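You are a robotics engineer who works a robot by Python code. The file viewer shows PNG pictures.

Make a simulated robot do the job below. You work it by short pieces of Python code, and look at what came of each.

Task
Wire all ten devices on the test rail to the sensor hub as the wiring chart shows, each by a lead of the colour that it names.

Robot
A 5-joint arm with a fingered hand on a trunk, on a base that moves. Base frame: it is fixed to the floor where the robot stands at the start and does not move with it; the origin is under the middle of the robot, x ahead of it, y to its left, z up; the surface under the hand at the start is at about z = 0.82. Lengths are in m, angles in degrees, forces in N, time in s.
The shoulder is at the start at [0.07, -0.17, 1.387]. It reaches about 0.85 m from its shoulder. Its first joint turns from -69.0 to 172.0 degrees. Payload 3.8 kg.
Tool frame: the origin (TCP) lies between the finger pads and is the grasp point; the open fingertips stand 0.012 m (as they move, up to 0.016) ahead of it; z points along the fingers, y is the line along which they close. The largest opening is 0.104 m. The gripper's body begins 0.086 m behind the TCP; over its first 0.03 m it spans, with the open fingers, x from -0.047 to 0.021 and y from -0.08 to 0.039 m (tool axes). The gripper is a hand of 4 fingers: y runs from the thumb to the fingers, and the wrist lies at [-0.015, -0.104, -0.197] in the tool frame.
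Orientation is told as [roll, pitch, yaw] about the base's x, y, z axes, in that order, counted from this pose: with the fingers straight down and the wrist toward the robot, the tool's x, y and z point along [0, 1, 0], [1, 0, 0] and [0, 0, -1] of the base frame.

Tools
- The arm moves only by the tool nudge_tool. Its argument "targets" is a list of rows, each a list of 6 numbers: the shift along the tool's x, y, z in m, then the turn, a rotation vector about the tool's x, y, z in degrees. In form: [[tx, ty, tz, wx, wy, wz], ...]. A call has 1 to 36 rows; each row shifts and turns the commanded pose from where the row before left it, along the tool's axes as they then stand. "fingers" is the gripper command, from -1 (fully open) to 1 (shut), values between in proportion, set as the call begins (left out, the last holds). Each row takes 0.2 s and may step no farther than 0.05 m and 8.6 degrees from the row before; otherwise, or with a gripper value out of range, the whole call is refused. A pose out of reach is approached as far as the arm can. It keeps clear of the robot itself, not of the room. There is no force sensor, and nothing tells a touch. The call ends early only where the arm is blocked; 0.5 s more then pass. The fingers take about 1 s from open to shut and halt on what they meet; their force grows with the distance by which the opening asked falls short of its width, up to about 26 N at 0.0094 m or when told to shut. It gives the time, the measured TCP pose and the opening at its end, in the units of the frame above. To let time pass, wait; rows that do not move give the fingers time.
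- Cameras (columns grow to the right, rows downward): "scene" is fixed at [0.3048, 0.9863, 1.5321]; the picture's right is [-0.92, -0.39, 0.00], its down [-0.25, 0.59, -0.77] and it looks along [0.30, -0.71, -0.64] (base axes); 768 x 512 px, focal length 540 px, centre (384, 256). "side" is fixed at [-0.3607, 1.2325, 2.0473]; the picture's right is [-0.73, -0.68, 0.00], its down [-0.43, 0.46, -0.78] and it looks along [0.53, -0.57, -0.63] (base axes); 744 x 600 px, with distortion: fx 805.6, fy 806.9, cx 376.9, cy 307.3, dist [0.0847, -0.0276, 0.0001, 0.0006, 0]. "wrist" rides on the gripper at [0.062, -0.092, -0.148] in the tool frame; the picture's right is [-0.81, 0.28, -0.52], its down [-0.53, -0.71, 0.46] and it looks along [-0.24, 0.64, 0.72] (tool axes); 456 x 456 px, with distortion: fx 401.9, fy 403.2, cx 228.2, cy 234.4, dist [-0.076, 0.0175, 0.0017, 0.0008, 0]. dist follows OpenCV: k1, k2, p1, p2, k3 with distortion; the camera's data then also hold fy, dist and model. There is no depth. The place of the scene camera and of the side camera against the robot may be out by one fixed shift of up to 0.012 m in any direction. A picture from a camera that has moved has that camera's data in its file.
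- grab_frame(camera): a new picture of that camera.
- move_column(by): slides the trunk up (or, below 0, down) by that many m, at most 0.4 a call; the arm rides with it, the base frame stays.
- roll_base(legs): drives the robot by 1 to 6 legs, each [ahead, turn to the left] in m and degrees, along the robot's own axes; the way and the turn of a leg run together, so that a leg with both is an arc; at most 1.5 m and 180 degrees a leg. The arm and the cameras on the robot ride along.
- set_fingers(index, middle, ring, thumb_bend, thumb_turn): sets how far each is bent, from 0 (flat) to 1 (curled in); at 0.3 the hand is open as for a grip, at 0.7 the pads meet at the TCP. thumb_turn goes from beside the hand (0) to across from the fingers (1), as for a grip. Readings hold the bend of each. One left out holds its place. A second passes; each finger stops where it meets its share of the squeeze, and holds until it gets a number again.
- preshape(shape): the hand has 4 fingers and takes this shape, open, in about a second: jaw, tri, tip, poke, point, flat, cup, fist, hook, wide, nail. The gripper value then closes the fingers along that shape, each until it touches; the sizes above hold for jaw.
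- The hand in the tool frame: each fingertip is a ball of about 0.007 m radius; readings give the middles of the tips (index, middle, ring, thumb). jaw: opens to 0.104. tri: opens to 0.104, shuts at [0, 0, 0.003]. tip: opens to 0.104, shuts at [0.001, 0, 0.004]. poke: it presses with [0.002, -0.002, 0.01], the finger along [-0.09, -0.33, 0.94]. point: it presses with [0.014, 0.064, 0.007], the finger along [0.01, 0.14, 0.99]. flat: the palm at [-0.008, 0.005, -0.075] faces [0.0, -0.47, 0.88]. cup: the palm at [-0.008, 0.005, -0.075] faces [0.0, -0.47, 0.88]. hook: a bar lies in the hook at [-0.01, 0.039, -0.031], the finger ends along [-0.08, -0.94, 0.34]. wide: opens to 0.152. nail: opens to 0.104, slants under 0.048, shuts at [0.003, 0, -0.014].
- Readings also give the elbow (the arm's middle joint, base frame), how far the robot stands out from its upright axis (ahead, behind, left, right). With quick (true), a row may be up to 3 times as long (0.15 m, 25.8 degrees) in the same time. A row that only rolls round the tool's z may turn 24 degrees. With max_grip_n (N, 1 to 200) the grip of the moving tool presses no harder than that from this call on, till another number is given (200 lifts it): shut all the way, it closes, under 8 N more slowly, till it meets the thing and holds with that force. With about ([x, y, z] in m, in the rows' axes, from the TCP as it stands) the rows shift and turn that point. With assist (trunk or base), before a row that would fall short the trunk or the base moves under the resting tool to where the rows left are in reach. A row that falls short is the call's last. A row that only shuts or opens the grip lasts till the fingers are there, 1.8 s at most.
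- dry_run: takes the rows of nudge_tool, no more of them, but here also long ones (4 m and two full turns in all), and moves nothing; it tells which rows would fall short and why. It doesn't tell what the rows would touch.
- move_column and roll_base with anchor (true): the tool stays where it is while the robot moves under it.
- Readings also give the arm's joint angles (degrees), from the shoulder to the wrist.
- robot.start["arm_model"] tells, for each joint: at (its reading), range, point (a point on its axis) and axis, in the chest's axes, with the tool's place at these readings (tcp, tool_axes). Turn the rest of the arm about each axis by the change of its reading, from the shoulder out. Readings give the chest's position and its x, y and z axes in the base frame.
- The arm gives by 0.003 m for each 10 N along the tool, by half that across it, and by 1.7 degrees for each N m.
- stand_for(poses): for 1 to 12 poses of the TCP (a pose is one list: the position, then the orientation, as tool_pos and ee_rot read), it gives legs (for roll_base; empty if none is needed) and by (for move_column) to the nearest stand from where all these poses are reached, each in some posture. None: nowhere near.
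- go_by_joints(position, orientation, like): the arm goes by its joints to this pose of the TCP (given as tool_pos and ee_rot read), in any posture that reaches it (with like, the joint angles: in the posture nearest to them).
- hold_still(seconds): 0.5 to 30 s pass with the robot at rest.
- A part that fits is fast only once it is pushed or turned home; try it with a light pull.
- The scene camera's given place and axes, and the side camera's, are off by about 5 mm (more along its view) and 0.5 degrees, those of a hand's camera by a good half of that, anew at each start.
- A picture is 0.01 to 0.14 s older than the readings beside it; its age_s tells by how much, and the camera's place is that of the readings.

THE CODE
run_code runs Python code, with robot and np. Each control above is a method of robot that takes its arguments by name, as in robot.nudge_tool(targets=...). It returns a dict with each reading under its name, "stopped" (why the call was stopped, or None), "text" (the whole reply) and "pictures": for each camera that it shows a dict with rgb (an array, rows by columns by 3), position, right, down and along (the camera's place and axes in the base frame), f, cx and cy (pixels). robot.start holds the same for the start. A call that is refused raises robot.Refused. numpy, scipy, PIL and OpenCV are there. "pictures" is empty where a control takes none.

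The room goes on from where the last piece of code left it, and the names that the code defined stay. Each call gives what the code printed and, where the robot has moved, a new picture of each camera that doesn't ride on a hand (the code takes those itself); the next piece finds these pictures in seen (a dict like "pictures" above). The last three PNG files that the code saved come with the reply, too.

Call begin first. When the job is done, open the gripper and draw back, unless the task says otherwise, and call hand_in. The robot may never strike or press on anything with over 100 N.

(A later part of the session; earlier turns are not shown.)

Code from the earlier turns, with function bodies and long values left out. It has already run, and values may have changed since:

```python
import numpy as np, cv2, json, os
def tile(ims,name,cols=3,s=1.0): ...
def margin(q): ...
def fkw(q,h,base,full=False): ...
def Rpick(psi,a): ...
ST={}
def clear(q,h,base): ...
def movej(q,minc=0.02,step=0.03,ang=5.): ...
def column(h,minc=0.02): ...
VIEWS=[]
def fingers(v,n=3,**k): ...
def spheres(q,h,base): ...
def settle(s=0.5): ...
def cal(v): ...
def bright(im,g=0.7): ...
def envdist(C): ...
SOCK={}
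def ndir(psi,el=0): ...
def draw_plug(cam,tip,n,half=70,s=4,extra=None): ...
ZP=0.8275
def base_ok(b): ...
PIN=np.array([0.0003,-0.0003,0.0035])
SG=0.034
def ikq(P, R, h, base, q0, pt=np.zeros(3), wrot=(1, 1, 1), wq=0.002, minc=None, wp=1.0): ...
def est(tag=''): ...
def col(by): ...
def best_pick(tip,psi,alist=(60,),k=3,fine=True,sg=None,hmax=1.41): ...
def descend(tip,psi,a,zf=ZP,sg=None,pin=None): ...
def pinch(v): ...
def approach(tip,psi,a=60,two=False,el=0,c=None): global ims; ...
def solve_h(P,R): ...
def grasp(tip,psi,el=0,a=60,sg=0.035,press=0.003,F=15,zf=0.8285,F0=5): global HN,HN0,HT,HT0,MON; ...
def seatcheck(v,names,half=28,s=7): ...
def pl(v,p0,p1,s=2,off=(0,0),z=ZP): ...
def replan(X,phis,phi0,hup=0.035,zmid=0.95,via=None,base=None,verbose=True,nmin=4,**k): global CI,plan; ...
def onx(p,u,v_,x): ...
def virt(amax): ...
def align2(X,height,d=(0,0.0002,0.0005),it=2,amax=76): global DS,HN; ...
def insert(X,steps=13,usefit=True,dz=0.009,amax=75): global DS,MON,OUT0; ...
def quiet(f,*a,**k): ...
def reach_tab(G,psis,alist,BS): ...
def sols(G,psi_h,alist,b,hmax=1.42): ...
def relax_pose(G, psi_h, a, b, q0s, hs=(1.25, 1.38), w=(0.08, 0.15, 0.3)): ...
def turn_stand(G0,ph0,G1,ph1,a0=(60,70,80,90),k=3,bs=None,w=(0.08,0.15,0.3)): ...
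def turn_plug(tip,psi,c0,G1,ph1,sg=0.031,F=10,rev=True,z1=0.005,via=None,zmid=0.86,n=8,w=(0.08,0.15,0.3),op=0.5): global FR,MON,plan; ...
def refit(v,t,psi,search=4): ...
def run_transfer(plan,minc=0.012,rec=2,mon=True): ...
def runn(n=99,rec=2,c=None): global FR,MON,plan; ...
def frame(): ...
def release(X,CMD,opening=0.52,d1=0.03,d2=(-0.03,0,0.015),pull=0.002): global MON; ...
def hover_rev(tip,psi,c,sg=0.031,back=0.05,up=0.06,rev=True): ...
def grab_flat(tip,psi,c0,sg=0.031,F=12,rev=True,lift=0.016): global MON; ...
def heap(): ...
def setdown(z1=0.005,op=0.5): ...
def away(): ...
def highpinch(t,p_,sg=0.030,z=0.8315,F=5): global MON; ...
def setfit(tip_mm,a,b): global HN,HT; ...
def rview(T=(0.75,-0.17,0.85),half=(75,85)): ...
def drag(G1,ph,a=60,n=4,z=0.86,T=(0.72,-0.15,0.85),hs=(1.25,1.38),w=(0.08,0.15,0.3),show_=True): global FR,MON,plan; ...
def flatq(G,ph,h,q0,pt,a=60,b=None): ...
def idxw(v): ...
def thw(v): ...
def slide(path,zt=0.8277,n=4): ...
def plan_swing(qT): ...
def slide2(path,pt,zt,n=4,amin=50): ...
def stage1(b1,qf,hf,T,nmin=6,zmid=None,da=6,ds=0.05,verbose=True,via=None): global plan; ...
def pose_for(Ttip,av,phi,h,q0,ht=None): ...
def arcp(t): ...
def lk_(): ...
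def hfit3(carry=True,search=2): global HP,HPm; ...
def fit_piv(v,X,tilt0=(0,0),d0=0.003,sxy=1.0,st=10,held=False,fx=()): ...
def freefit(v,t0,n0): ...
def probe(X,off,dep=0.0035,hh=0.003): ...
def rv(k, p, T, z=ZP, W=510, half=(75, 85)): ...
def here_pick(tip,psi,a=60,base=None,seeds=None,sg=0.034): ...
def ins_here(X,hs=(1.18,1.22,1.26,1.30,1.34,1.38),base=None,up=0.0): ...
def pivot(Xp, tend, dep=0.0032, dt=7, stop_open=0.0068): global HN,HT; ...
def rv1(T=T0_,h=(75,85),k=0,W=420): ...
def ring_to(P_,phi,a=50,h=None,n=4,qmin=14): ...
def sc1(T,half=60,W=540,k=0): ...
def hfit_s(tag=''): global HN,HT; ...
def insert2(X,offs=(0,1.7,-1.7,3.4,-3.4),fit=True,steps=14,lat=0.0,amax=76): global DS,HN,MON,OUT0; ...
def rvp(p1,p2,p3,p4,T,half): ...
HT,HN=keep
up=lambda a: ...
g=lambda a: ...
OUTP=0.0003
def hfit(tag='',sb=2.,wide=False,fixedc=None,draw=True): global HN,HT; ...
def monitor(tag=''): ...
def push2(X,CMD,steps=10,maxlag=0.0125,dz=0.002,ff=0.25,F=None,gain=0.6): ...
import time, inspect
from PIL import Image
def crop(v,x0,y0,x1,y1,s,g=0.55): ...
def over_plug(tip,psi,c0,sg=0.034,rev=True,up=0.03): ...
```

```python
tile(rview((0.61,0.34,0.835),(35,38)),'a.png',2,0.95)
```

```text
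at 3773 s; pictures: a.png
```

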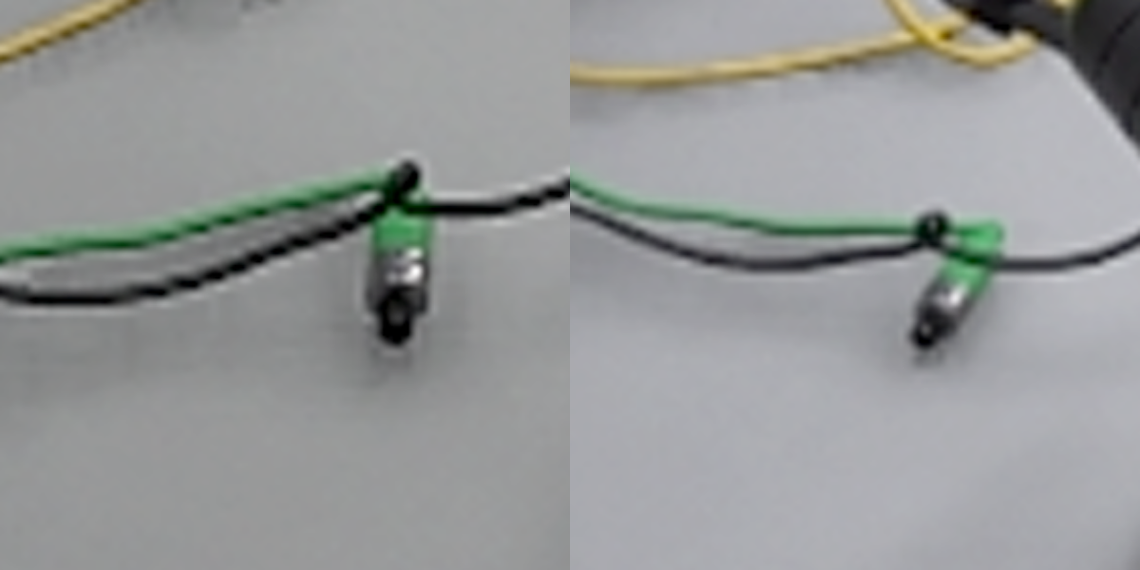

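```python
v=drag([0.495,0.42],-8,a=80,n=4,z=0.86,T=(0.70,0.45,0.84),hs=(1.4,),show_=False)
setdown()
v=est();Image.fromarray(crop(v,0,0,456,456,2)).save('a.png')
print(pinch(v))
```

```text
[  10.   15.   64. -109.  166.] 1.43 [-0.  4.  2.] 0.0002
open 0.0073 [0.497 0.422 0.859]
[0.4951 0.4209 0.8868]
at 3785 s; pictures: scene, side, a.png
```

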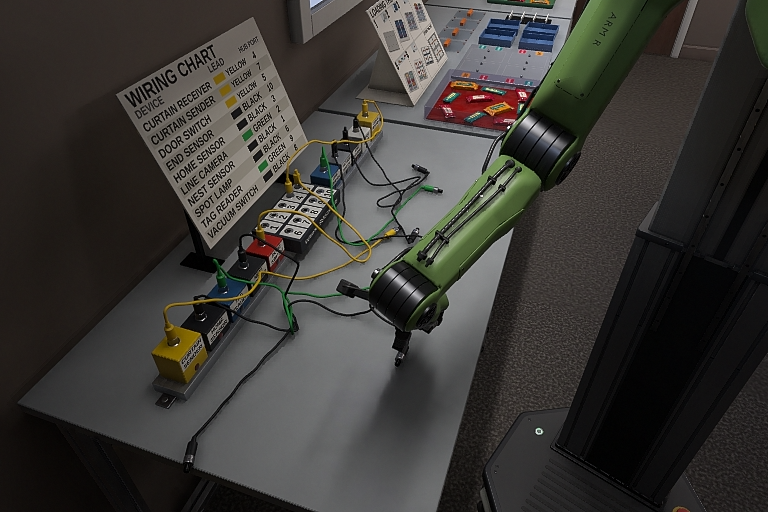

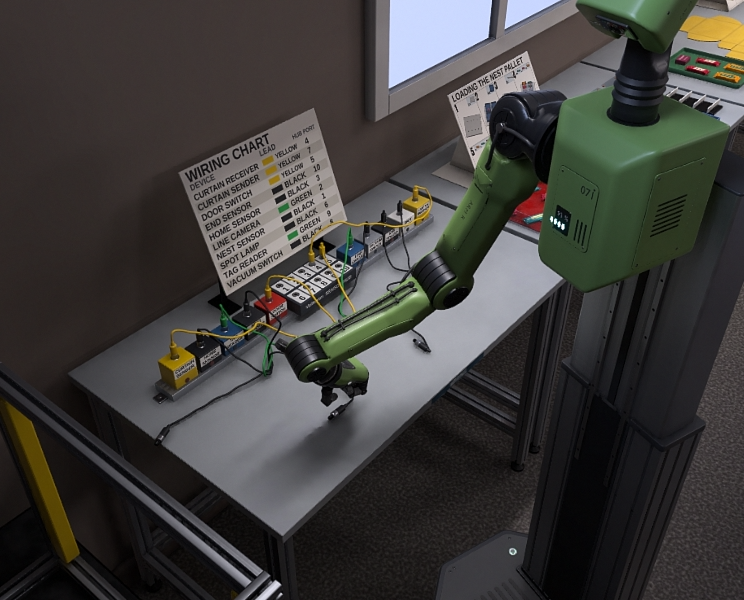

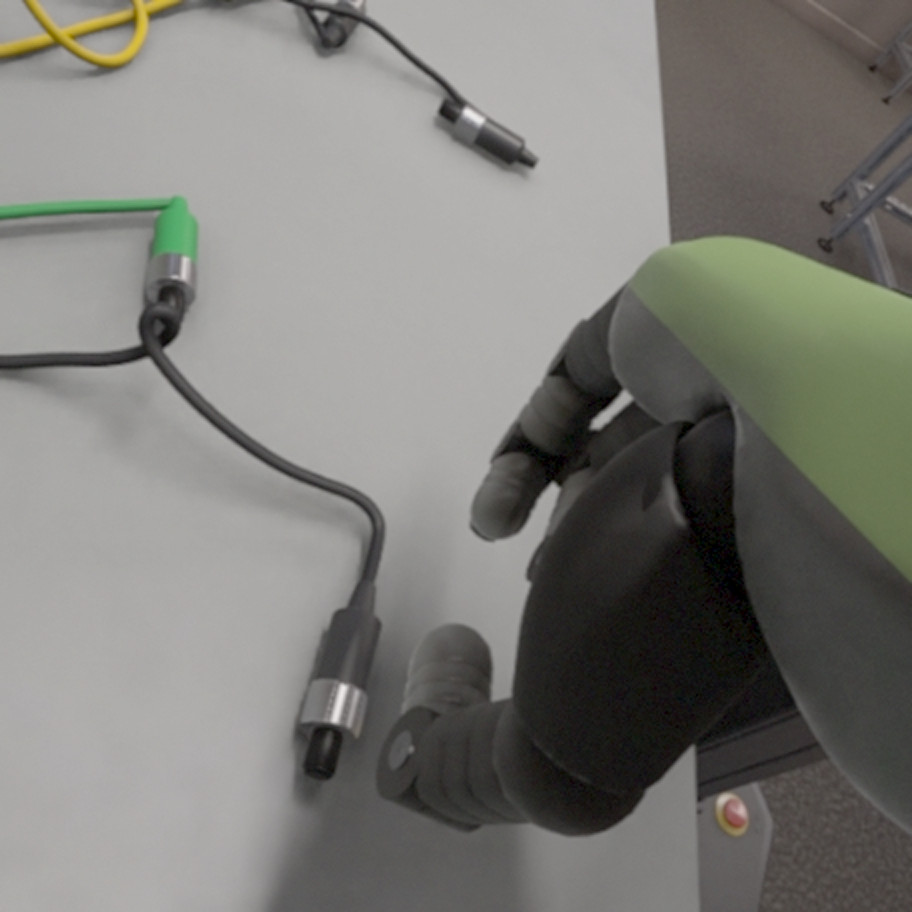

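```python
tip,psi=pl(v,(318,775),(366,585),2);print(tip,psi)
cs=best_pick(tip,psi,k=5)
c=here_pick(tip,psi,60,base=(0.078,0.2,35))
c=here_pick(tip,psi,60,base=(0.078,0.2,50))
```

```text
[0.5027 0.4521 0.8275] 92.51407758634842
{'tot': np.float64(0.885), 'score': np.float64(1.0), 'base': array([ 0.039,  0.055, 85.097]), 'h': np.float64(1.223), 'q': array([-22.798,  50.211, 119.387, -74.592, 122.578]), 'sl': np.float64(2.305), 'a': np.int64(60)}
{'tot': np.float64(0.863), 'score': np.float64(1.0), 'base': array([ 0.04,  0.05, 90.  ]), 'h': np.float64(1.235), 'q': array([-31.168,  57.512, 118.145, -71.939, 135.91 ]), 'sl': np.float64(2.374), 'a': np.int64(60)}
{'tot': np.float64(0.86), 'score': np.float64(1.0), 'base': array([ 0.026,  0.006, 85.097]), 'h': np.float64(1.229), 'q': array([-11.211,  42.918, 110.491, -73.696, 111.464]), 'sl': np.float64(2.01), 'a': np.int64(60)}
{'tot': np.float64(0.839), 'score': np.float64(1.0), 'base': array([ 0.04,  0.  , 90.  ]), 'h': np.float64(1.239), 'q': array([-17.561,  47.703, 111.229, -73.345, 121.347]), 'sl': np.float64(2.205), 'a': np.int64(60)}
{'tot': np.float64(0.835), 'score': np.float64(1.0), 'base': array([ 0.013, -0.042, 85.097]), 'h': np.float64(1.221), 'q': array([ -0.495,  38.416, 102.371, -73.723, 103.168]), 'sl': np.float64(1.7), 'a': np.int64(60)}
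[-20.   8. 130. -36.  74.] 1.15 er [-11.7 -30.7 -11.7] ep 0.0964 margin 14
[ -9.  11. 138. -82.  63.] 1.153 er [ 0.6 -3.8  2.7] ep 0.0005 margin 6
at 3785 s; pictures: none, as the robot has not moved
```

```python
c=here_pick(tip,psi,60,base=(0.039,0.055,75.1),seeds=[cs[0]['q']])
if margin(c['q'])<12: c=cs[0]
col(min(0.05,1.485-ST['h']))
tip,psi,el=approach(tip,psi,60,c=c)
```

```text
[ -5.  35. 124. -86.  97.] 1.17 er [ 0.  -0.1  0. ] ep 0.0000 margin 20
plug [0.5048 0.4526 0.8275] 86.20835151679309 0.2275773944081033
at 3802 s; pictures: scene, side, a.png
```

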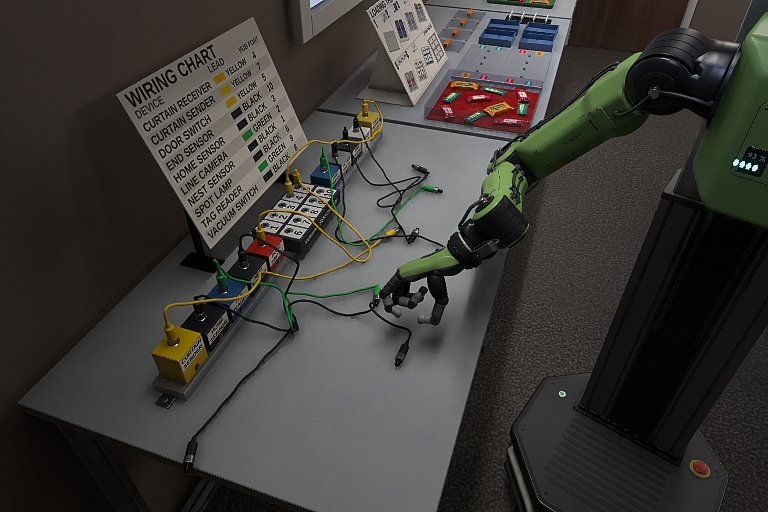

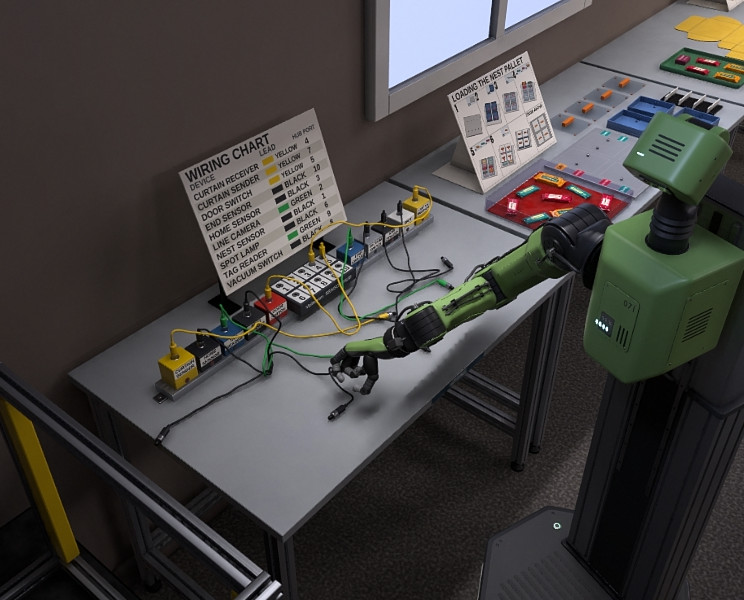

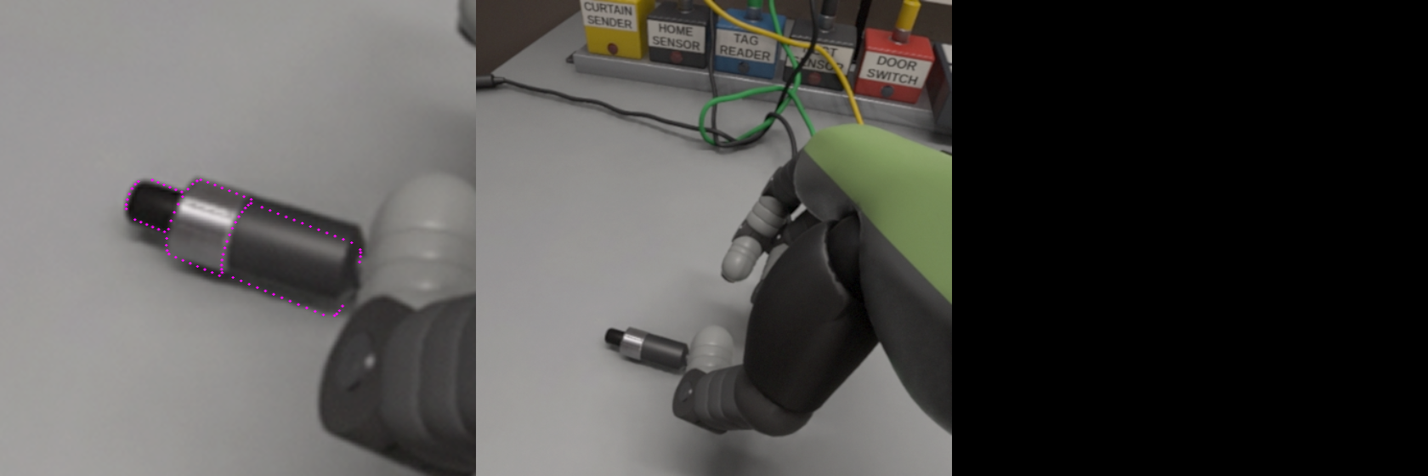

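```python
tip=np.array([0.5042,0.4526,ZP]);psi=91
v=grasp(tip,psi,0,sg=0.034,F=20)
X=SOCK[3];col(0.04)
for b in ((0.078,0.2,35),(0.09,0.245,35),(0.09,0.245,30)):
    print(b,base_ok(b));CI=ins_here(X,(1.245,),b)[0]
```

```text
pre err [ 1.5715 -0.1629  0.1087] [ 0.1015 -0.139  -0.1497]
down [ 0.1096 -0.8004  3.9426] [[0.0026, 0.0215, -0.014], [-0.0091, -0.0037, -0.0471], [-0.0254, -0.0069, -0.0565], [0.0034, -0.0209, -0.0149]]
pressed z [np.float64(0.8317), np.float64(0.8322)]
shut open 0.0083 tip [31.8 -3.1  7.3] ab [57.2  0.5] grip s 34.8 out 2.4 side -1.4 s 0.267
lift open 0.0072 tip [32.  -2.6  7.2] ab [58.8  1.2] grip s 35.3 out 2.2 side -1.6 s 0.279
firm open 0.0065 tip [31.7 -0.5  7. ] ab [59.9  4.7] grip s 35.7 out 2.8 side -1.5 s 0.281
(0.078, 0.2, 35) True
h 1.25 [ 24.  28.  79. -45. -46.] phi -33 res 0.0 cond [0.43 0.1 ] arm clear 0.093
(0.09, 0.245, 35) True
h 1.25 [ 18.  33.  84. -47. -39.] phi -37 res 0.0 cond [0.42 0.11] arm clear 0.095
(0.09, 0.245, 30) True
h 1.25 [ 23.  26.  81. -46. -48.] phi -36 res 0.0 cond [0.42 0.1 ] arm clear 0.087
at 3815 s; pictures: scene, side, b.png
```

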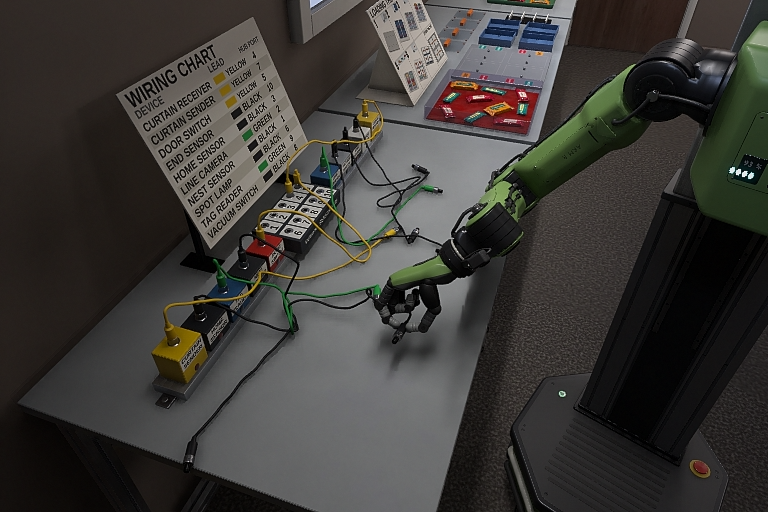

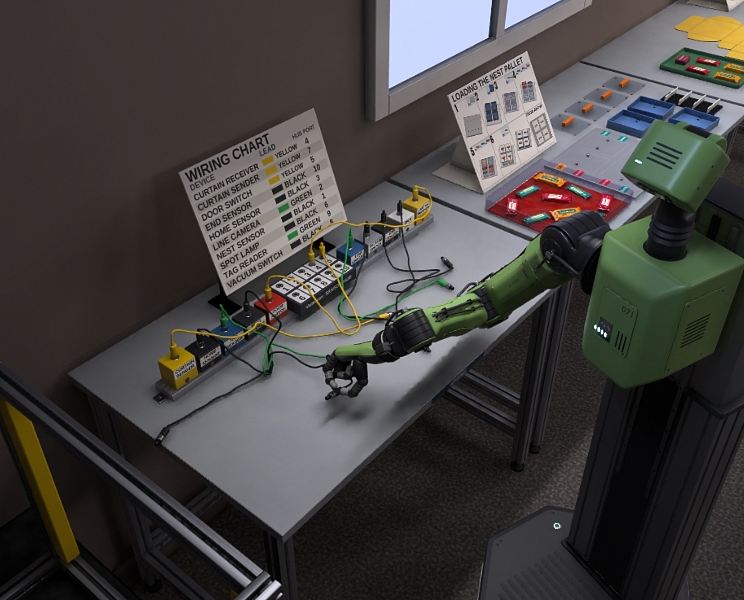

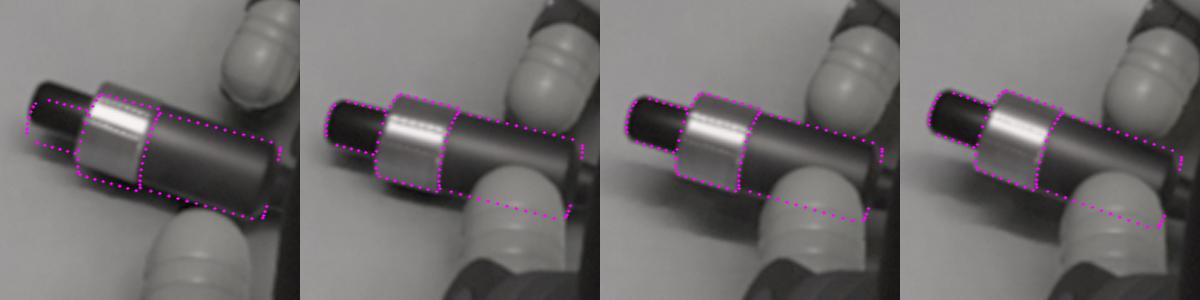

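```python
print(OUTP)
monitor('x')
CI=ins_here(X,(1.245,),(0.078,0.2,35))[0]
stage1(CI['base'],CI['q'],CI['h'],(0.68,0.29,0.98),da=8,ds=0.05,via=(0.57,0.36,0.96))
```

```text
0.0003
[x a60 b5 o2.8 w6.5] h 1.25 [ 24.  28.  79. -46. -46.] phi -33 res 0.0 cond [0.43 0.1 ] arm clear 0.093
mid [  6.  13. 121. -70. -51.] 1.3 [-12.   8.  -5.]
[0.   0.37] [ -4.  38. 123. -89.  86.] h1.26 P [0.52 0.41 0.91] swing [0.51 0.42 0.87] n [-0.   1.  -0.2] y [1.  0.1 0.1] c 0.048 0.093
[0.04 0.  ] [ -9.  39. 122. -89.  75.] h1.33 P [0.53 0.4  0.94] swing [0.53 0.45 0.91] n [-0.1  0.9 -0.4] y [1.  0.3 0.1] c 0.093 0.121
[0.04 0.  ] [-14.  39. 120. -90.  64.] h1.39 P [0.54 0.39 0.96] swing [0.54 0.44 0.94] n [-0.2  0.8 -0.6] y [0.9 0.4 0. ] c 0.121 0.144
[0.04 0.  ] [-18.  39. 118. -90.  52.] h1.43 P [0.55 0.38 0.98] swing [0.55 0.43 0.96] n [-0.3  0.6 -0.7] y [ 0.8  0.5 -0.1] c 0.144 0.160
[0.04 0.  ] [-21.  39. 115. -90.  41.] h1.46 P [0.56 0.38 0.98] swing [0.56 0.42 0.98] n [-0.4  0.4 -0.8] y [ 0.8  0.6 -0.2] c 0.160 0.160
[ 0.   -6.76] [-17.  36. 116. -87.  30.] h1.45 P [0.58 0.36 0.98] swing [0.58 0.32 0.98] n [-0.4  0.4 -0.8] y [ 0.7  0.7 -0.2] c 0.160 0.160
[ 0.   -6.76] [-12.  32. 117. -84.  18.] h1.43 P [0.59 0.35 0.98] swing [0.59 0.3  0.98] n [-0.4  0.4 -0.8] y [ 0.7  0.7 -0.1] c 0.161 0.161
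[ 0.   -6.76] [ -7.  28. 119. -81.   7.] h1.41 P [0.6  0.34 0.98] swing [0.6  0.29 0.98] n [-0.4  0.4 -0.8] y [ 0.6  0.8 -0.1] c 0.162 0.162
[ 0.   -6.76] [ -3.  22. 119. -78.  -4.] h1.39 P [0.62 0.33 0.98] swing [0.62 0.28 0.98] n [-0.4  0.4 -0.8] y [ 0.6  0.8 -0. ] c 0.163 0.163
[ 0.   -6.76] [  1.  16. 120. -76. -16.] h1.36 P [0.63 0.32 0.98] swing [0.63 0.27 0.98] n [-0.4  0.4 -0.8] y [0.6 0.8 0.1] c 0.163 0.163
[ 0.   -6.76] [  5.  10. 121. -73. -27.] h1.33 P [0.65 0.31 0.98] swing [0.64 0.26 0.98] n [-0.3  0.4 -0.9] y [0.5 0.8 0.1] c 0.152 0.152
[0 0] [  6.  11. 121. -71. -39.] h1.31 P [0.66 0.3  0.98] swing [0.65 0.31 0.98] n [-0.2  0.3 -0.9] y [0.4 0.9 0.1] c 0.123 0.122
[0 0] [  6.  13. 121. -70. -51.] h1.30 P [0.68 0.29 0.98] swing [0.66 0.3  0.98] n [-0.1  0.1 -1. ] y [ 0.3  1.  -0. ] c 0.108 0.108
min clear 0.048
at 3815 s; pictures: none, as the robot has not moved
```

```python
print(VIEWS[-1].keys(),len(VIEWS))
for i,v_ in enumerate(VIEWS):
    if v_.get('tag') in('pressed',):
        w_=cal(v_) if 'Pm' not in v_ else v_
        print(i,[round(float((w_['Pm']+w_['Rm']@np.array(w_['tips'][j]))[2]),4) for j in (0,3)],np.round(w_['Pm'][:2],2),np.round(w_.get('q',0)),round(w_.get('h',0),3),[ (VIEWS[k].get('tag'),VIEWS[k].get('opening')) for k in (i+1,i+3) if k<len(VIEWS)])
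```

```text
dict_keys(['position', 'right', 'down', 'along', 'f', 'cx', 'cy', 'fy', 'dist', 'model', 'age_s', 'rgb', 'P', 'R', 'q', 'base', 'h', 'tips', 'tag']) 1262
100 [0.8279, 0.8293] [0.56 0.42] [-57. 108. 125. -54. 165.] 1.209 [('shut', None), ('firm', None)]
153 [0.8292, 0.8303] [0.54 0.61] [-44.  84. 109. -17. 127.] 1.229 [('shut', None), ('firm', None)]
289 [0.8275, 0.8293] [0.7  0.61] [ 11.  46.  56. -83. 145.] 1.288 [('shut', None), ('firm', None)]
333 [0.8274, 0.8284] [0.47 0.32] [-46.  97. 113.   0. 116.] 1.174 [('shut', None), ('firm', None)]
376 [0.8275, 0.8288] [0.5  0.02] [-33.  60. 125. -67. 129.] 1.217 [('shut', None), ('firm', None)]
416 [0.8267, 0.8291] [ 0.53 -0.21] [-49. 114.  98.  43.  99.] 1.127 [('shut', None), ('firm', None)]
465 [0.8276, 0.8291] [ 0.52 -0.25] [-46. 110.  98.  34. 108.] 1.127 [('shut', None), ('firm', None)]
548 [0.8272, 0.8286] [0.45 0.06] [-43.  70.  98.  -9. 115.] 1.272 [('shut', None), ('firm', None)]
588 [0.8281, 0.8278] [ 0.54 -0.07] [-37.  62. 115. -68. 145.] 1.247 [('shut', None), ('firm', None)]
636 [0.8286, 0.8291] [ 0.72 -0.12] [-22.  48.  89. -76. 152.] 1.328 [('shut', None), ('firm', None)]
658 [0.8273, 0.828] [ 0.67 -0.09] [-46.  83.  73.  29. 115.] 1.226 [('shut', None), ('firm', None)]
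706 [0.8271, 0.8288] [ 0.72 -0.06] [-43.  73.  95.  -8. 119.] 1.266 [('shut', None), ('firm', None)]
975 [0.8267, 0.8279] [ 0.62 -0.11] [-45.  63.  63.  29. 105.] 1.323 [('shut', None), ('firm', None)]
1028 [0.8277, 0.829] [ 0.61 -0.12] [-54.  81.  56.  59.  97.] 1.23 [('shut', None), ('firm', None)]
1127 [0.8265, 0.8282] [ 0.51 -0.33] [-52. 114.  87.  48.  92.] 1.135 [('shut', None), ('firm', None)]
1257 [0.8317, 0.8322] [0.5  0.42] [ -3.  36. 125. -89.  97.] 1.156 [('shut', None), ('firm', None)]
at 3815 s; pictures: none, as the robot has not moved
```

```python
w_=VIEWS[1257];C_,rr_=spheres(w_['q'],w_['h'],w_['base'])
for c_,r_,d_ in zip(C_,rr_,envdist(C_)-rr_): print(np.round(c_,3),r_,round(d_,3))
print(w_['P'],w_['h'],VIEWS[1256]['P'],VIEWS[1256]['h'],VIEWS[1255]['P'],VIEWS[1255]['h'],VIEWS[1255]['tag'])
Image.fromarray(crop(w_,0,0,456,456,2)).save('a.png')
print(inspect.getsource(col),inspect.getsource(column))
```

```text
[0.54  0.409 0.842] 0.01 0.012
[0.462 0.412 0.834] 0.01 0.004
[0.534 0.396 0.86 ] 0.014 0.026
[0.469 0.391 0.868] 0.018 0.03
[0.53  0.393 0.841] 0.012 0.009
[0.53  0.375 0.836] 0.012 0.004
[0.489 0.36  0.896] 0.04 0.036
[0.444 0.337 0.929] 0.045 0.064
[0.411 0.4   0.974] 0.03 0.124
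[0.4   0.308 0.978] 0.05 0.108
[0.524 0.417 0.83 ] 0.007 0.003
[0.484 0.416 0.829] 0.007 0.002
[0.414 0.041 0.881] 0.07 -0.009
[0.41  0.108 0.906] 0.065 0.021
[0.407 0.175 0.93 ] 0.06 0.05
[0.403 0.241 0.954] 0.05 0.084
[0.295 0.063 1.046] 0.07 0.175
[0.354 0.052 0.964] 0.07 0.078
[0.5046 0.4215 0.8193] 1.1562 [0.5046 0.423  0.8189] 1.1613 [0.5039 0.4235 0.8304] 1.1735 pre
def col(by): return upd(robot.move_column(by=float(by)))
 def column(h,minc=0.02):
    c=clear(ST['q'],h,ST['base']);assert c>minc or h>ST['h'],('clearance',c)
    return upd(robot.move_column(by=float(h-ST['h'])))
at 3815 s; pictures: a.png
```

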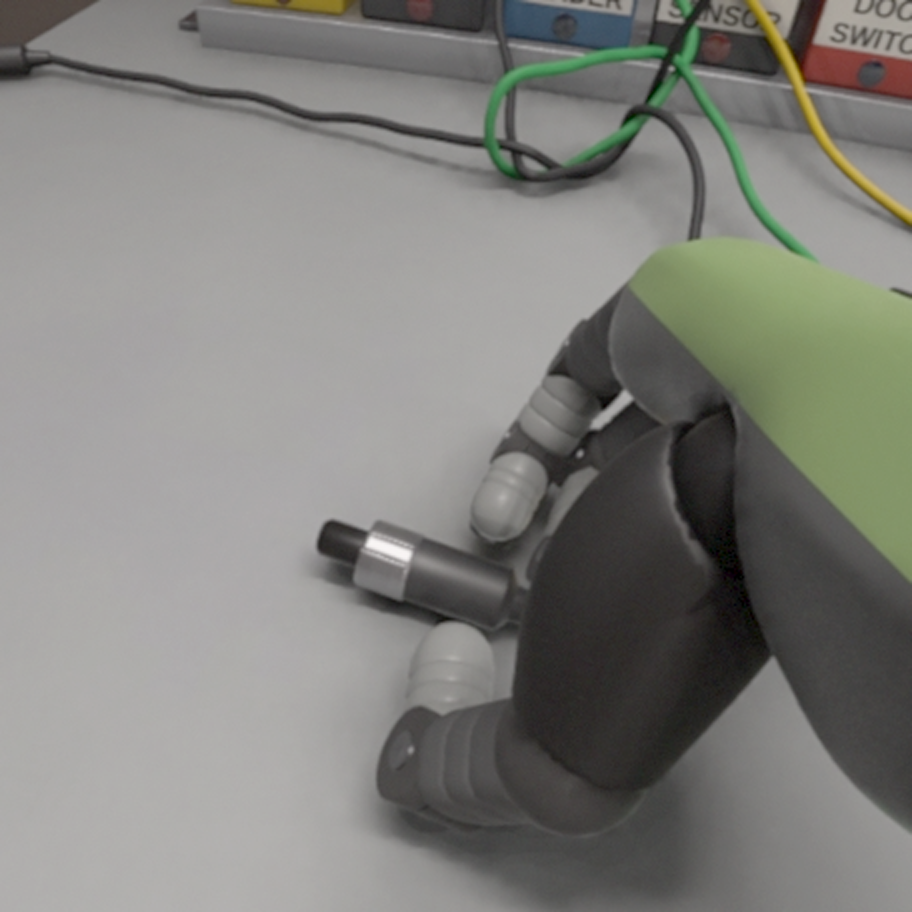

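```python
def armclear(q,h,b):
    C,rr=spheres(q,h,b);return float(np.delete((envdist(C)-rr)[-9:],[1,2]).min())
_here_pick=here_pick
def here_pick(*a,**k):
    c=_here_pick(*a,**k);cl=armclear(c['q'],c['h'],c['base']);print('arm clear %.3f'%cl);c['cl']=cl;return c
_descend=descend
def descend(tip,psi,a,zf=ZP,sg=None,pin=None):
    G=np.array(tip)-(SG if sg is None else sg)*ndir(psi);G[2]=zf;Rp=Rpick(psi,a);q,h=solve_h(G-Rp@(PIN if pin is None else pin),Rp);cl=armclear(q,h,ST['base']);assert cl>0.02,('arm near table',cl)
    return _descend(tip,psi,a,zf,sg,pin)
v=est();G=pinch(v);P,R_=fkw(ST['q'],ST['h'],ST['base'])
q,ep,er=ikq(G,R_,1.29,ST['base'],ST['q'],pt=PIN,wrot=(.15,.15,.15));print(q,ep,er,G,ST['h'],armclear(q,1.29-(G[2]-0.8285),ST['base']),clear(q,1.29,ST['base']))
print(fkw(q,1.29,ST['base'])[1]@HN)
```

```text
[ -7.4392  32.0886 114.3302 -74.7675  96.456 ] [ 0.0096 -0.0038  0.0059] [ 4.8398 -0.2895  0.0273] [0.508  0.4166 0.8851] 1.2129 0.05441413833667513 0.056640268233356446
[ 0.0323  0.9993 -0.016 ]
at 3815 s; pictures: none, as the robot has not moved
```

```python
column(1.29);movej(q,0.02);settle()
v=est();col(0.8295-pinch(v)[2]);settle();fingers(0.5,5);settle();col(0.02);col(0.04);settle()
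v=est();t_,p_,s_=refit(v,tip,psi,6);print(t_,p_,s_)
tile([draw_plug(v,t_,ndir(p_),80,3.5),cv2.resize(bright(v['rgb']),(560,560))],'a.png',2,0.8)
```

```text
[0.5122 0.4531 0.8275] 88.31686413227052 0.19584294567815955
at 3825 s; pictures: scene, side, a.png
```

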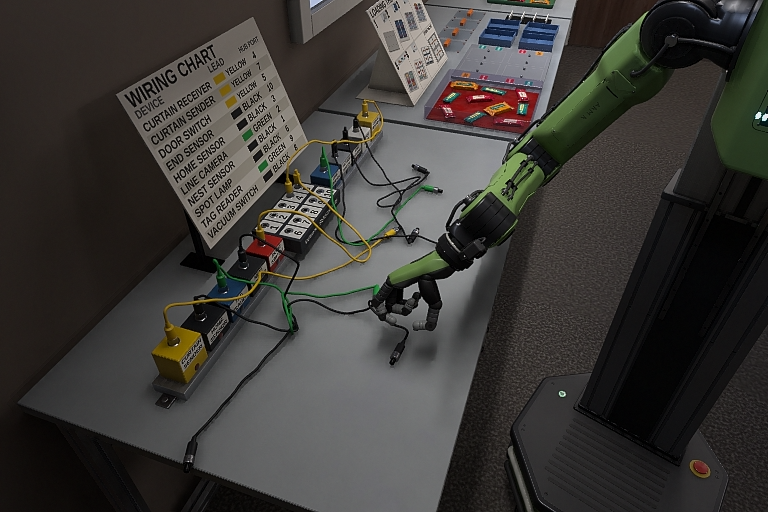

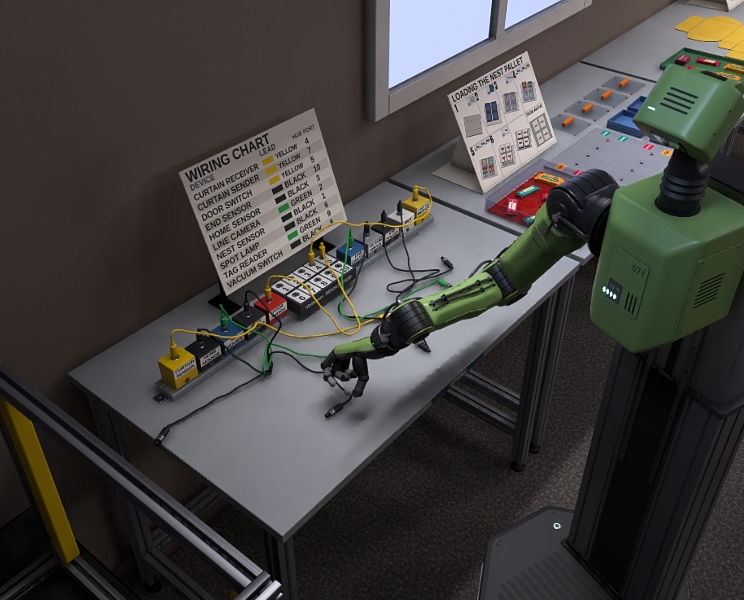

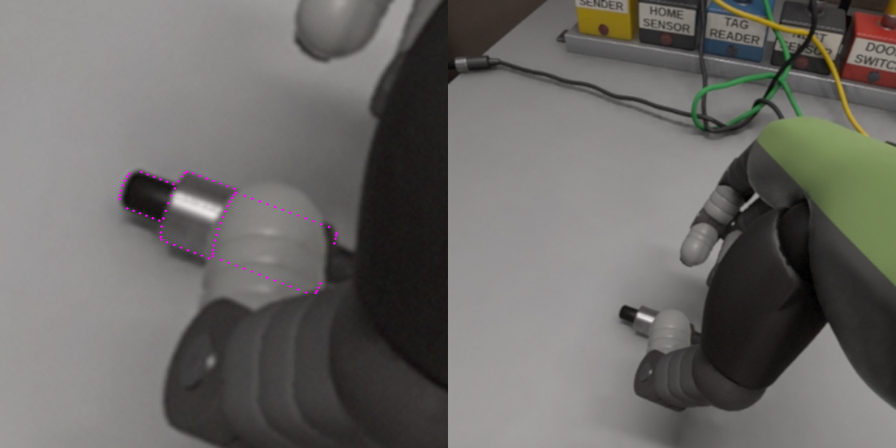

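```python
tip,psi=t_,90.0
v=grasp(tip,psi,0,a=64,sg=0.034,F=20)
col(0.04)
CI=ins_here(X,(1.245,),(0.078,0.2,35))[0]
```

```text
Traceback (most recent call last):
  File "code431", line 2, in <module>
    v=grasp(tip,psi,0,a=64,sg=0.034,F=20)
  File "code123", line 4, in grasp
    v=descend(tip,psi,a,zf=zf,sg=sg*np.cos(np.radians(el)));col(-press);settle();v=est('pressed')
  File "code429", line 8, in descend
    G=np.array(tip)-(SG if sg is None else sg)*ndir(psi);G[2]=zf;Rp=Rpick(psi,a);q,h=solve_h(G-Rp@(PIN if pin is None else pin),Rp);cl=armclear(q,h,ST['base']);assert cl>0.02,('arm near table',cl)
                                                                                                                                                                       ^^^^^^^
AssertionError: ('arm near table', -0.010551203922369357)
at 3825 s; pictures: none, as the robot has not moved
```

```python
cs=best_pick(tip,psi,(62,),k=3)
c=cs[0];print(armclear(c['q'],c['h'],c['base']))
col(0.04)
tip,psi,el=approach(tip,psi,62,c=c)
```

```text
{'tot': np.float64(0.96), 'score': np.float64(1.0), 'base': array([ 0.038,  0.054, 85.209]), 'h': np.float64(1.234), 'q': array([-20.084,  47.727, 116.54 , -76.737, 120.022]), 'sl': np.float64(2.355), 'a': np.int64(62)}
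{'tot': np.float64(0.941), 'score': np.float64(1.0), 'base': array([ 0.04,  0.05, 90.  ]), 'h': np.float64(1.252), 'q': array([-27.367,  52.976, 114.46 , -73.385, 131.071]), 'sl': np.float64(2.408), 'a': np.int64(62)}
{'tot': np.float64(0.935), 'score': np.float64(1.0), 'base': array([ 0.026,  0.006, 85.209]), 'h': np.float64(1.232), 'q': array([ -8.865,  41.993, 108.491, -76.665, 110.265]), 'sl': np.float64(2.012), 'a': np.int64(62)}
0.11047484397043432
plug [0.5129 0.4533 0.8275] 88.67894423233686 0.2627201533806832
at 3831 s; pictures: scene, side, a.png
```

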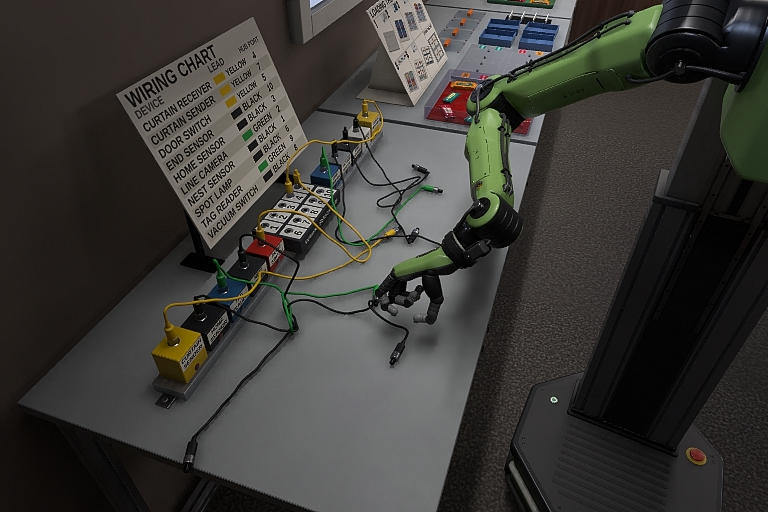

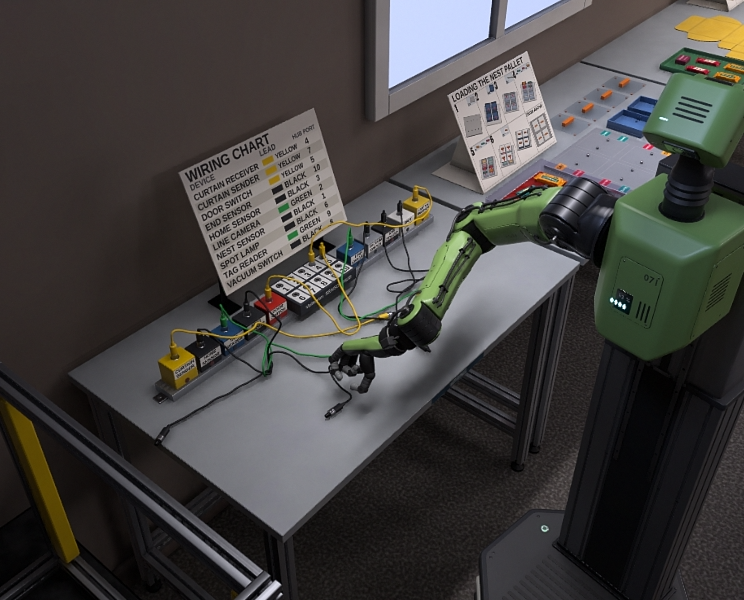

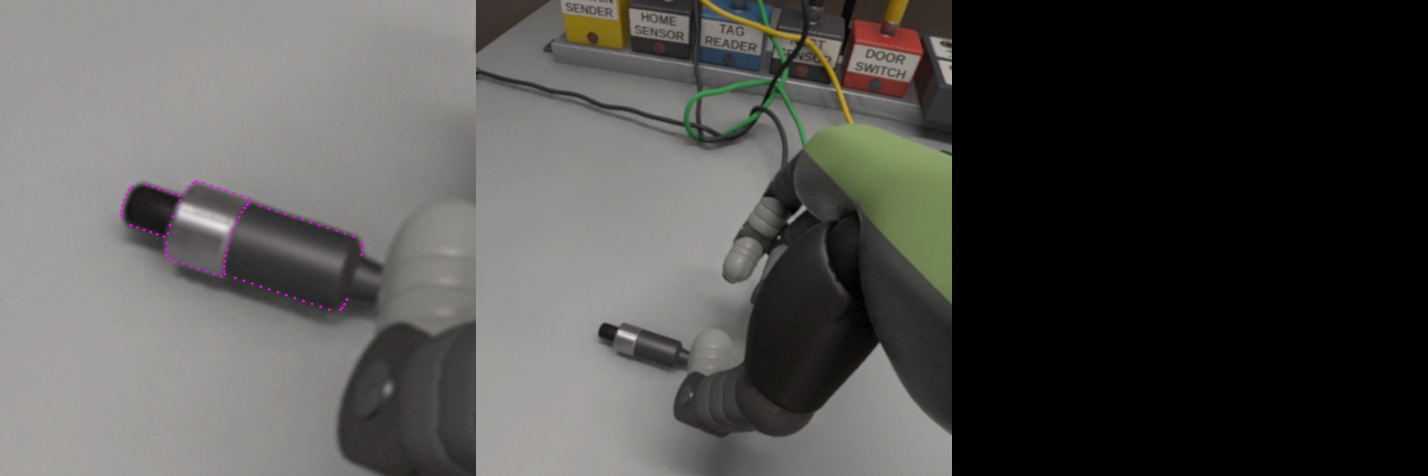

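```python
v=grasp(tip,psi,0,a=62,sg=0.034,F=20)
col(0.04)
CI=ins_here(X,(1.245,),(0.078,0.2,35))[0]
stage1(CI['base'],CI['q'],CI['h'],(0.68,0.29,0.98),da=8,ds=0.05,via=(0.58,0.36,0.96))
```

```text
pre err [ 0.4869  0.2357 -0.3742] [-0.0911 -0.2076 -0.2619]
down [-0.5514 -1.1737  0.1957] [[0.0024, 0.0209, -0.0136], [-0.0067, -0.0036, -0.0467], [-0.025, -0.0076, -0.0566], [0.0026, -0.0208, -0.0153]]
pressed z [np.float64(0.8272), np.float64(0.8282)]
shut open 0.0091 tip [34.9 -0.7 -2. ] ab [67.6  0.7] grip s 33.7 out -0.3 side 0.6 s 0.272
lift open 0.0082 tip [34.2 -1.7 -1.3] ab [67.  -0.8] grip s 34.0 out -0.2 side 0.4 s 0.278
firm open 0.0071 tip [34.1 -3.8 -1.5] ab [67.1 -4. ] grip s 33.5 out -0.9 side 0.7 s 0.275
h 1.25 [ 18.  31.  78. -27. -42.] phi -23 res 0.0 cond [0.44 0.09] arm clear 0.086
mid [ -2.  15. 121. -49. -51.] 1.3 [-11.   7.  -4.]
[ 0.   -5.11] [-16.  45. 119. -77. 109.] h1.30 P [0.52 0.41 0.9 ] swing [0.54 0.38 0.87] n [-0.1  1.   0.1] y [1.  0.1 0. ] c 0.054 0.071
[ 0.   -5.11] [-12.  42. 120. -74.  97.] h1.31 P [0.53 0.4  0.93] swing [0.55 0.37 0.9 ] n [-0.2  1.   0.1] y [1.  0.2 0.1] c 0.087 0.101
[0.04 0.  ] [-16.  43. 119. -74.  84.] h1.37 P [0.54 0.4  0.95] swing [0.54 0.44 0.93] n [-0.3  0.9 -0.2] y [0.9 0.3 0.1] c 0.115 0.137
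[0.04 0.  ] [-21.  44. 118. -74.  72.] h1.42 P [0.55 0.39 0.97] swing [0.55 0.43 0.95] n [-0.5  0.8 -0.4] y [0.9 0.5 0.1] c 0.137 0.155
[0.04 0.  ] [-25.  44. 116. -74.  60.] h1.46 P [0.56 0.38 0.98] swing [0.56 0.42 0.97] n [-0.5  0.6 -0.6] y [0.8 0.6 0. ] c 0.155 0.166
[0.04 0.  ] [-28.  43. 114. -74.  47.] h1.48 P [0.58 0.37 0.98] swing [0.57 0.41 0.98] n [-0.6  0.4 -0.7] y [ 0.7  0.7 -0.1] c 0.166 0.162
[ 0.   -6.68] [-24.  40. 115. -71.  35.] h1.47 P [0.59 0.36 0.98] swing [0.59 0.31 0.98] n [-0.6  0.4 -0.7] y [ 0.7  0.8 -0.1] c 0.162 0.162
[ 0.   -6.68] [-19.  36. 116. -67.  23.] h1.45 P [0.6  0.35 0.98] swing [0.6  0.3  0.98] n [-0.6  0.4 -0.7] y [ 0.6  0.8 -0. ] c 0.163 0.163
[ 0.   -6.68] [-15.  32. 117. -64.  11.] h1.43 P [0.61 0.34 0.98] swing [0.61 0.29 0.98] n [-0.6  0.4 -0.7] y [0.6 0.8 0.1] c 0.164 0.164
[ 0.   -6.68] [-10.  26. 118. -61.  -2.] h1.40 P [0.63 0.33 0.98] swing [0.63 0.28 0.98] n [-0.5  0.4 -0.8] y [0.5 0.8 0.1] c 0.163 0.163
[ 0.   -6.68] [ -6.  19. 120. -57. -14.] h1.37 P [0.64 0.32 0.98] swing [0.64 0.27 0.98] n [-0.5  0.4 -0.8] y [0.5 0.8 0.2] c 0.159 0.159
[ 0.   -6.68] [ -3.  12. 121. -54. -26.] h1.33 P [0.65 0.31 0.98] swing [0.65 0.25 0.98] n [-0.3  0.4 -0.8] y [0.4 0.8 0.3] c 0.152 0.152
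[0 0] [ -2.  13. 121. -51. -38.] h1.32 P [0.67 0.3  0.98] swing [0.65 0.31 0.98] n [-0.2  0.2 -0.9] y [0.3 0.9 0.2] c 0.136 0.135
[0 0] [ -2.  15. 121. -49. -51.] h1.30 P [0.68 0.29 0.98] swing [0.67 0.3  0.98] n [-0.1  0.  -1. ] y [0.2 1.  0.1] c 0.121 0.120
min clear 0.054
at 3845 s; pictures: scene, side, b.png
```

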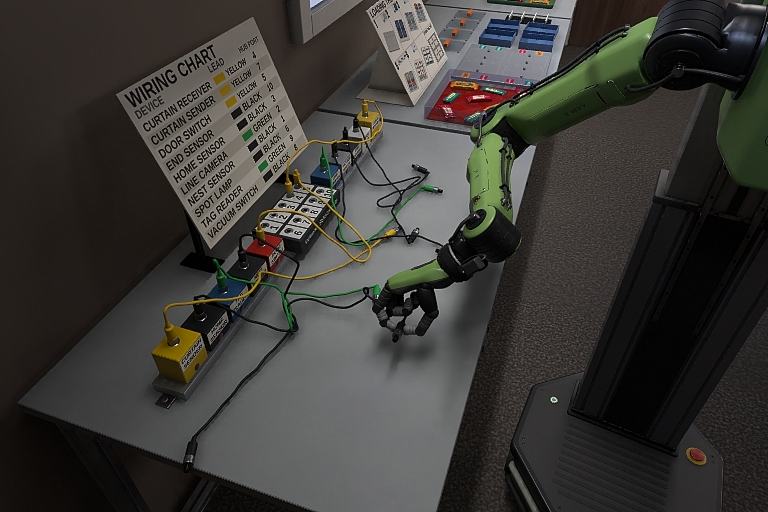

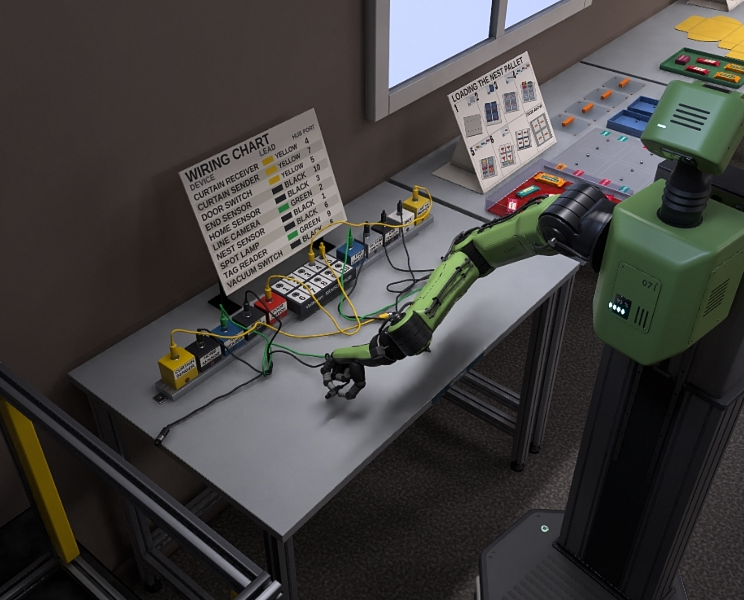

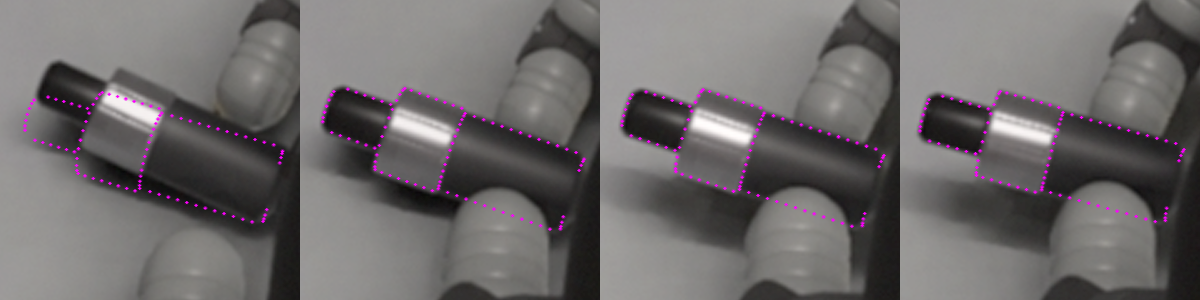

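```python
for b in ((0.085,0.26,35),(0.09,0.29,35),(0.09,0.29,30),(0.09,0.32,30)):
    print(b,base_ok(b));CI=ins_here(X,(1.245,),b)[0]
CI=ins_here(X,(1.245,),(0.09,0.29,32))[0]
stage1(CI['base'],CI['q'],CI['h'],(0.70,0.30,0.98),da=8,ds=0.05,via=(0.60,0.38,0.96),verbose=True)
```

```text
(0.085, 0.26, 35) True
h 1.25 [ 11.  39.  81. -25. -33.] phi -25 res 0.0 cond [0.45 0.11] arm clear 0.100
(0.09, 0.29, 35) True
h 1.25 [  7.  43.  83. -23. -28.] phi -25 res 0.0 cond [0.47 0.14] arm clear 0.108
(0.09, 0.29, 30) True
h 1.25 [ 15.  34.  81. -27. -39.] phi -28 res 0.0 cond [0.43 0.09] arm clear 0.089
(0.09, 0.32, 30) True
h 1.25 [ 13.  37.  80. -25. -35.] phi -30 res 0.0 cond [0.45 0.1 ] arm clear 0.097
h 1.25 [ 12.  37.  82. -26. -35.] phi -27 res 0.0 cond [0.44 0.11] arm clear 0.096
mid [ -5.  26. 123. -52. -40.] 1.3 [-9.  8. -5.]
[ 0.   -7.46] [-14.  45. 121. -77. 110.] h1.28 P [0.53 0.41 0.9 ] swing [0.56 0.36 0.87] n [-0.1  1.   0.1] y [1. 0. 0.] c 0.054 0.054
[0.05 0.  ] [-20.  46. 121. -78.  98.] h1.34 P [0.54 0.41 0.93] swing [0.54 0.46 0.9 ] n [-0.2  1.  -0.1] y [1.  0.2 0.1] c 0.088 0.115
[0.05 0.  ] [-25.  48. 120. -79.  87.] h1.40 P [0.55 0.4  0.95] swing [0.55 0.46 0.93] n [-0.3  0.9 -0.4] y [0.9 0.3 0.1] c 0.115 0.138
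[0.05 0.  ] [-30.  49. 119. -80.  75.] h1.44 P [0.56 0.4  0.97] swing [0.56 0.45 0.95] n [-0.4  0.7 -0.6] y [0.9 0.5 0. ] c 0.138 0.156
[0.05 0.  ] [-35.  49. 118. -80.  64.] h1.47 P [0.58 0.39 0.98] swing [0.57 0.44 0.97] n [-0.5  0.5 -0.7] y [ 0.8  0.6 -0.1] c 0.156 0.163
[0.05 0.  ] [-40.  49. 116. -80.  52.] h1.48 P [0.59 0.38 0.98] swing [0.59 0.44 0.98] n [-0.6  0.2 -0.8] y [ 0.7  0.7 -0.2] c 0.163 0.157
[ 0.   -7.64] [-34.  47. 116. -77.  41.] h1.47 P [0.6  0.37 0.98] swing [0.6  0.32 0.98] n [-0.6  0.2 -0.8] y [ 0.7  0.7 -0.2] c 0.157 0.157
[ 0.   -7.64] [-28.  44. 118. -73.  29.] h1.46 P [0.62 0.36 0.98] swing [0.61 0.3  0.98] n [-0.6  0.3 -0.8] y [ 0.7  0.7 -0.1] c 0.159 0.159
[ 0.   -7.64] [-22.  41. 119. -69.  18.] h1.44 P [0.63 0.35 0.98] swing [0.62 0.29 0.98] n [-0.6  0.3 -0.8] y [ 0.6  0.8 -0.1] c 0.161 0.161
[ 0.   -7.64] [-16.  36. 121. -65.   6.] h1.41 P [0.64 0.34 0.98] swing [0.63 0.28 0.98] n [-0.5  0.3 -0.8] y [0.6 0.8 0. ] c 0.162 0.162
[ 0.   -7.64] [-11.  29. 122. -61.  -5.] h1.37 P [0.66 0.33 0.98] swing [0.65 0.27 0.98] n [-0.4  0.4 -0.8] y [0.6 0.8 0.2] c 0.160 0.160
[ 0.   -7.64] [ -6.  22. 124. -56. -16.] h1.32 P [0.67 0.32 0.98] swing [0.66 0.26 0.98] n [-0.3  0.4 -0.9] y [0.5 0.8 0.3] c 0.155 0.155
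[0 0] [ -5.  23. 124. -54. -28.] h1.31 P [0.69 0.31 0.98] swing [0.67 0.32 0.98] n [-0.2  0.2 -0.9] y [0.4 0.9 0.2] c 0.136 0.136
[0 0] [ -5.  26. 123. -52. -40.] h1.30 P [0.7  0.3  0.98] swing [0.69 0.31 0.98] n [-0.1  0.  -1. ] y [0.3 0.9 0.1] c 0.123 0.123
min clear 0.054
at 3845 s; pictures: none, as the robot has not moved
```

```python
CI=ins_here(X,(1.245,),(0.09,0.32,28))[0]
stage1(CI['base'],CI['q'],CI['h'],(0.70,0.32,0.975),da=8,ds=0.05,via=(0.61,0.40,0.96),verbose=False)
runn(rec=0)
```

```text
h 1.25 [ 15.  34.  79. -26. -39.] phi -31 res 0.0 cond [0.44 0.09] arm clear 0.090
mid [ -3.  19. 121. -49. -47.] 1.3 [-11.   8.  -5.]
min clear 0.054
[15 a67 b-4 o-0.8 w7.1] [14 a67 b-4 o-0.7 w7.1] [13 a67 b-4 o-0.7 w7.1] [12 a67 b-4 o-0.7 w7.1] [11 a68 b-5 o-0.6 w7.0] [10 a68 b-5 o-0.7 w7.0] [9 a68 b-4 o-0.6 w6.7] [8 a68 b-4 o-0.6 w6.7] [7 a67 b-4 o-0.6 w6.7] [6 a68 b-4 o-0.4 w6.7] [5 a68 b-4 o-1.0 w6.7] [4 a68 b-4 o-0.6 w6.7] [3 a68 b-3 o-0.6 w6.7] [2 a68 b-3 o-0.7 w6.7] [1 a68 b-3 o-0.8 w6.7] [0 a68 b-3 o-0.6 w6.7] 
there open 0.0067 tip [33.9 -3.3 -1.6] ab [67.5 -3.3] grip s 33.3 out -0.7 side 0.8 s 0.280
   tip-X [-193.5  139.6   71. ] n [-0.11  0.07 -0.99] tilt 7.6 phi -18
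at 3908 s; pictures: scene, side, b.png
```

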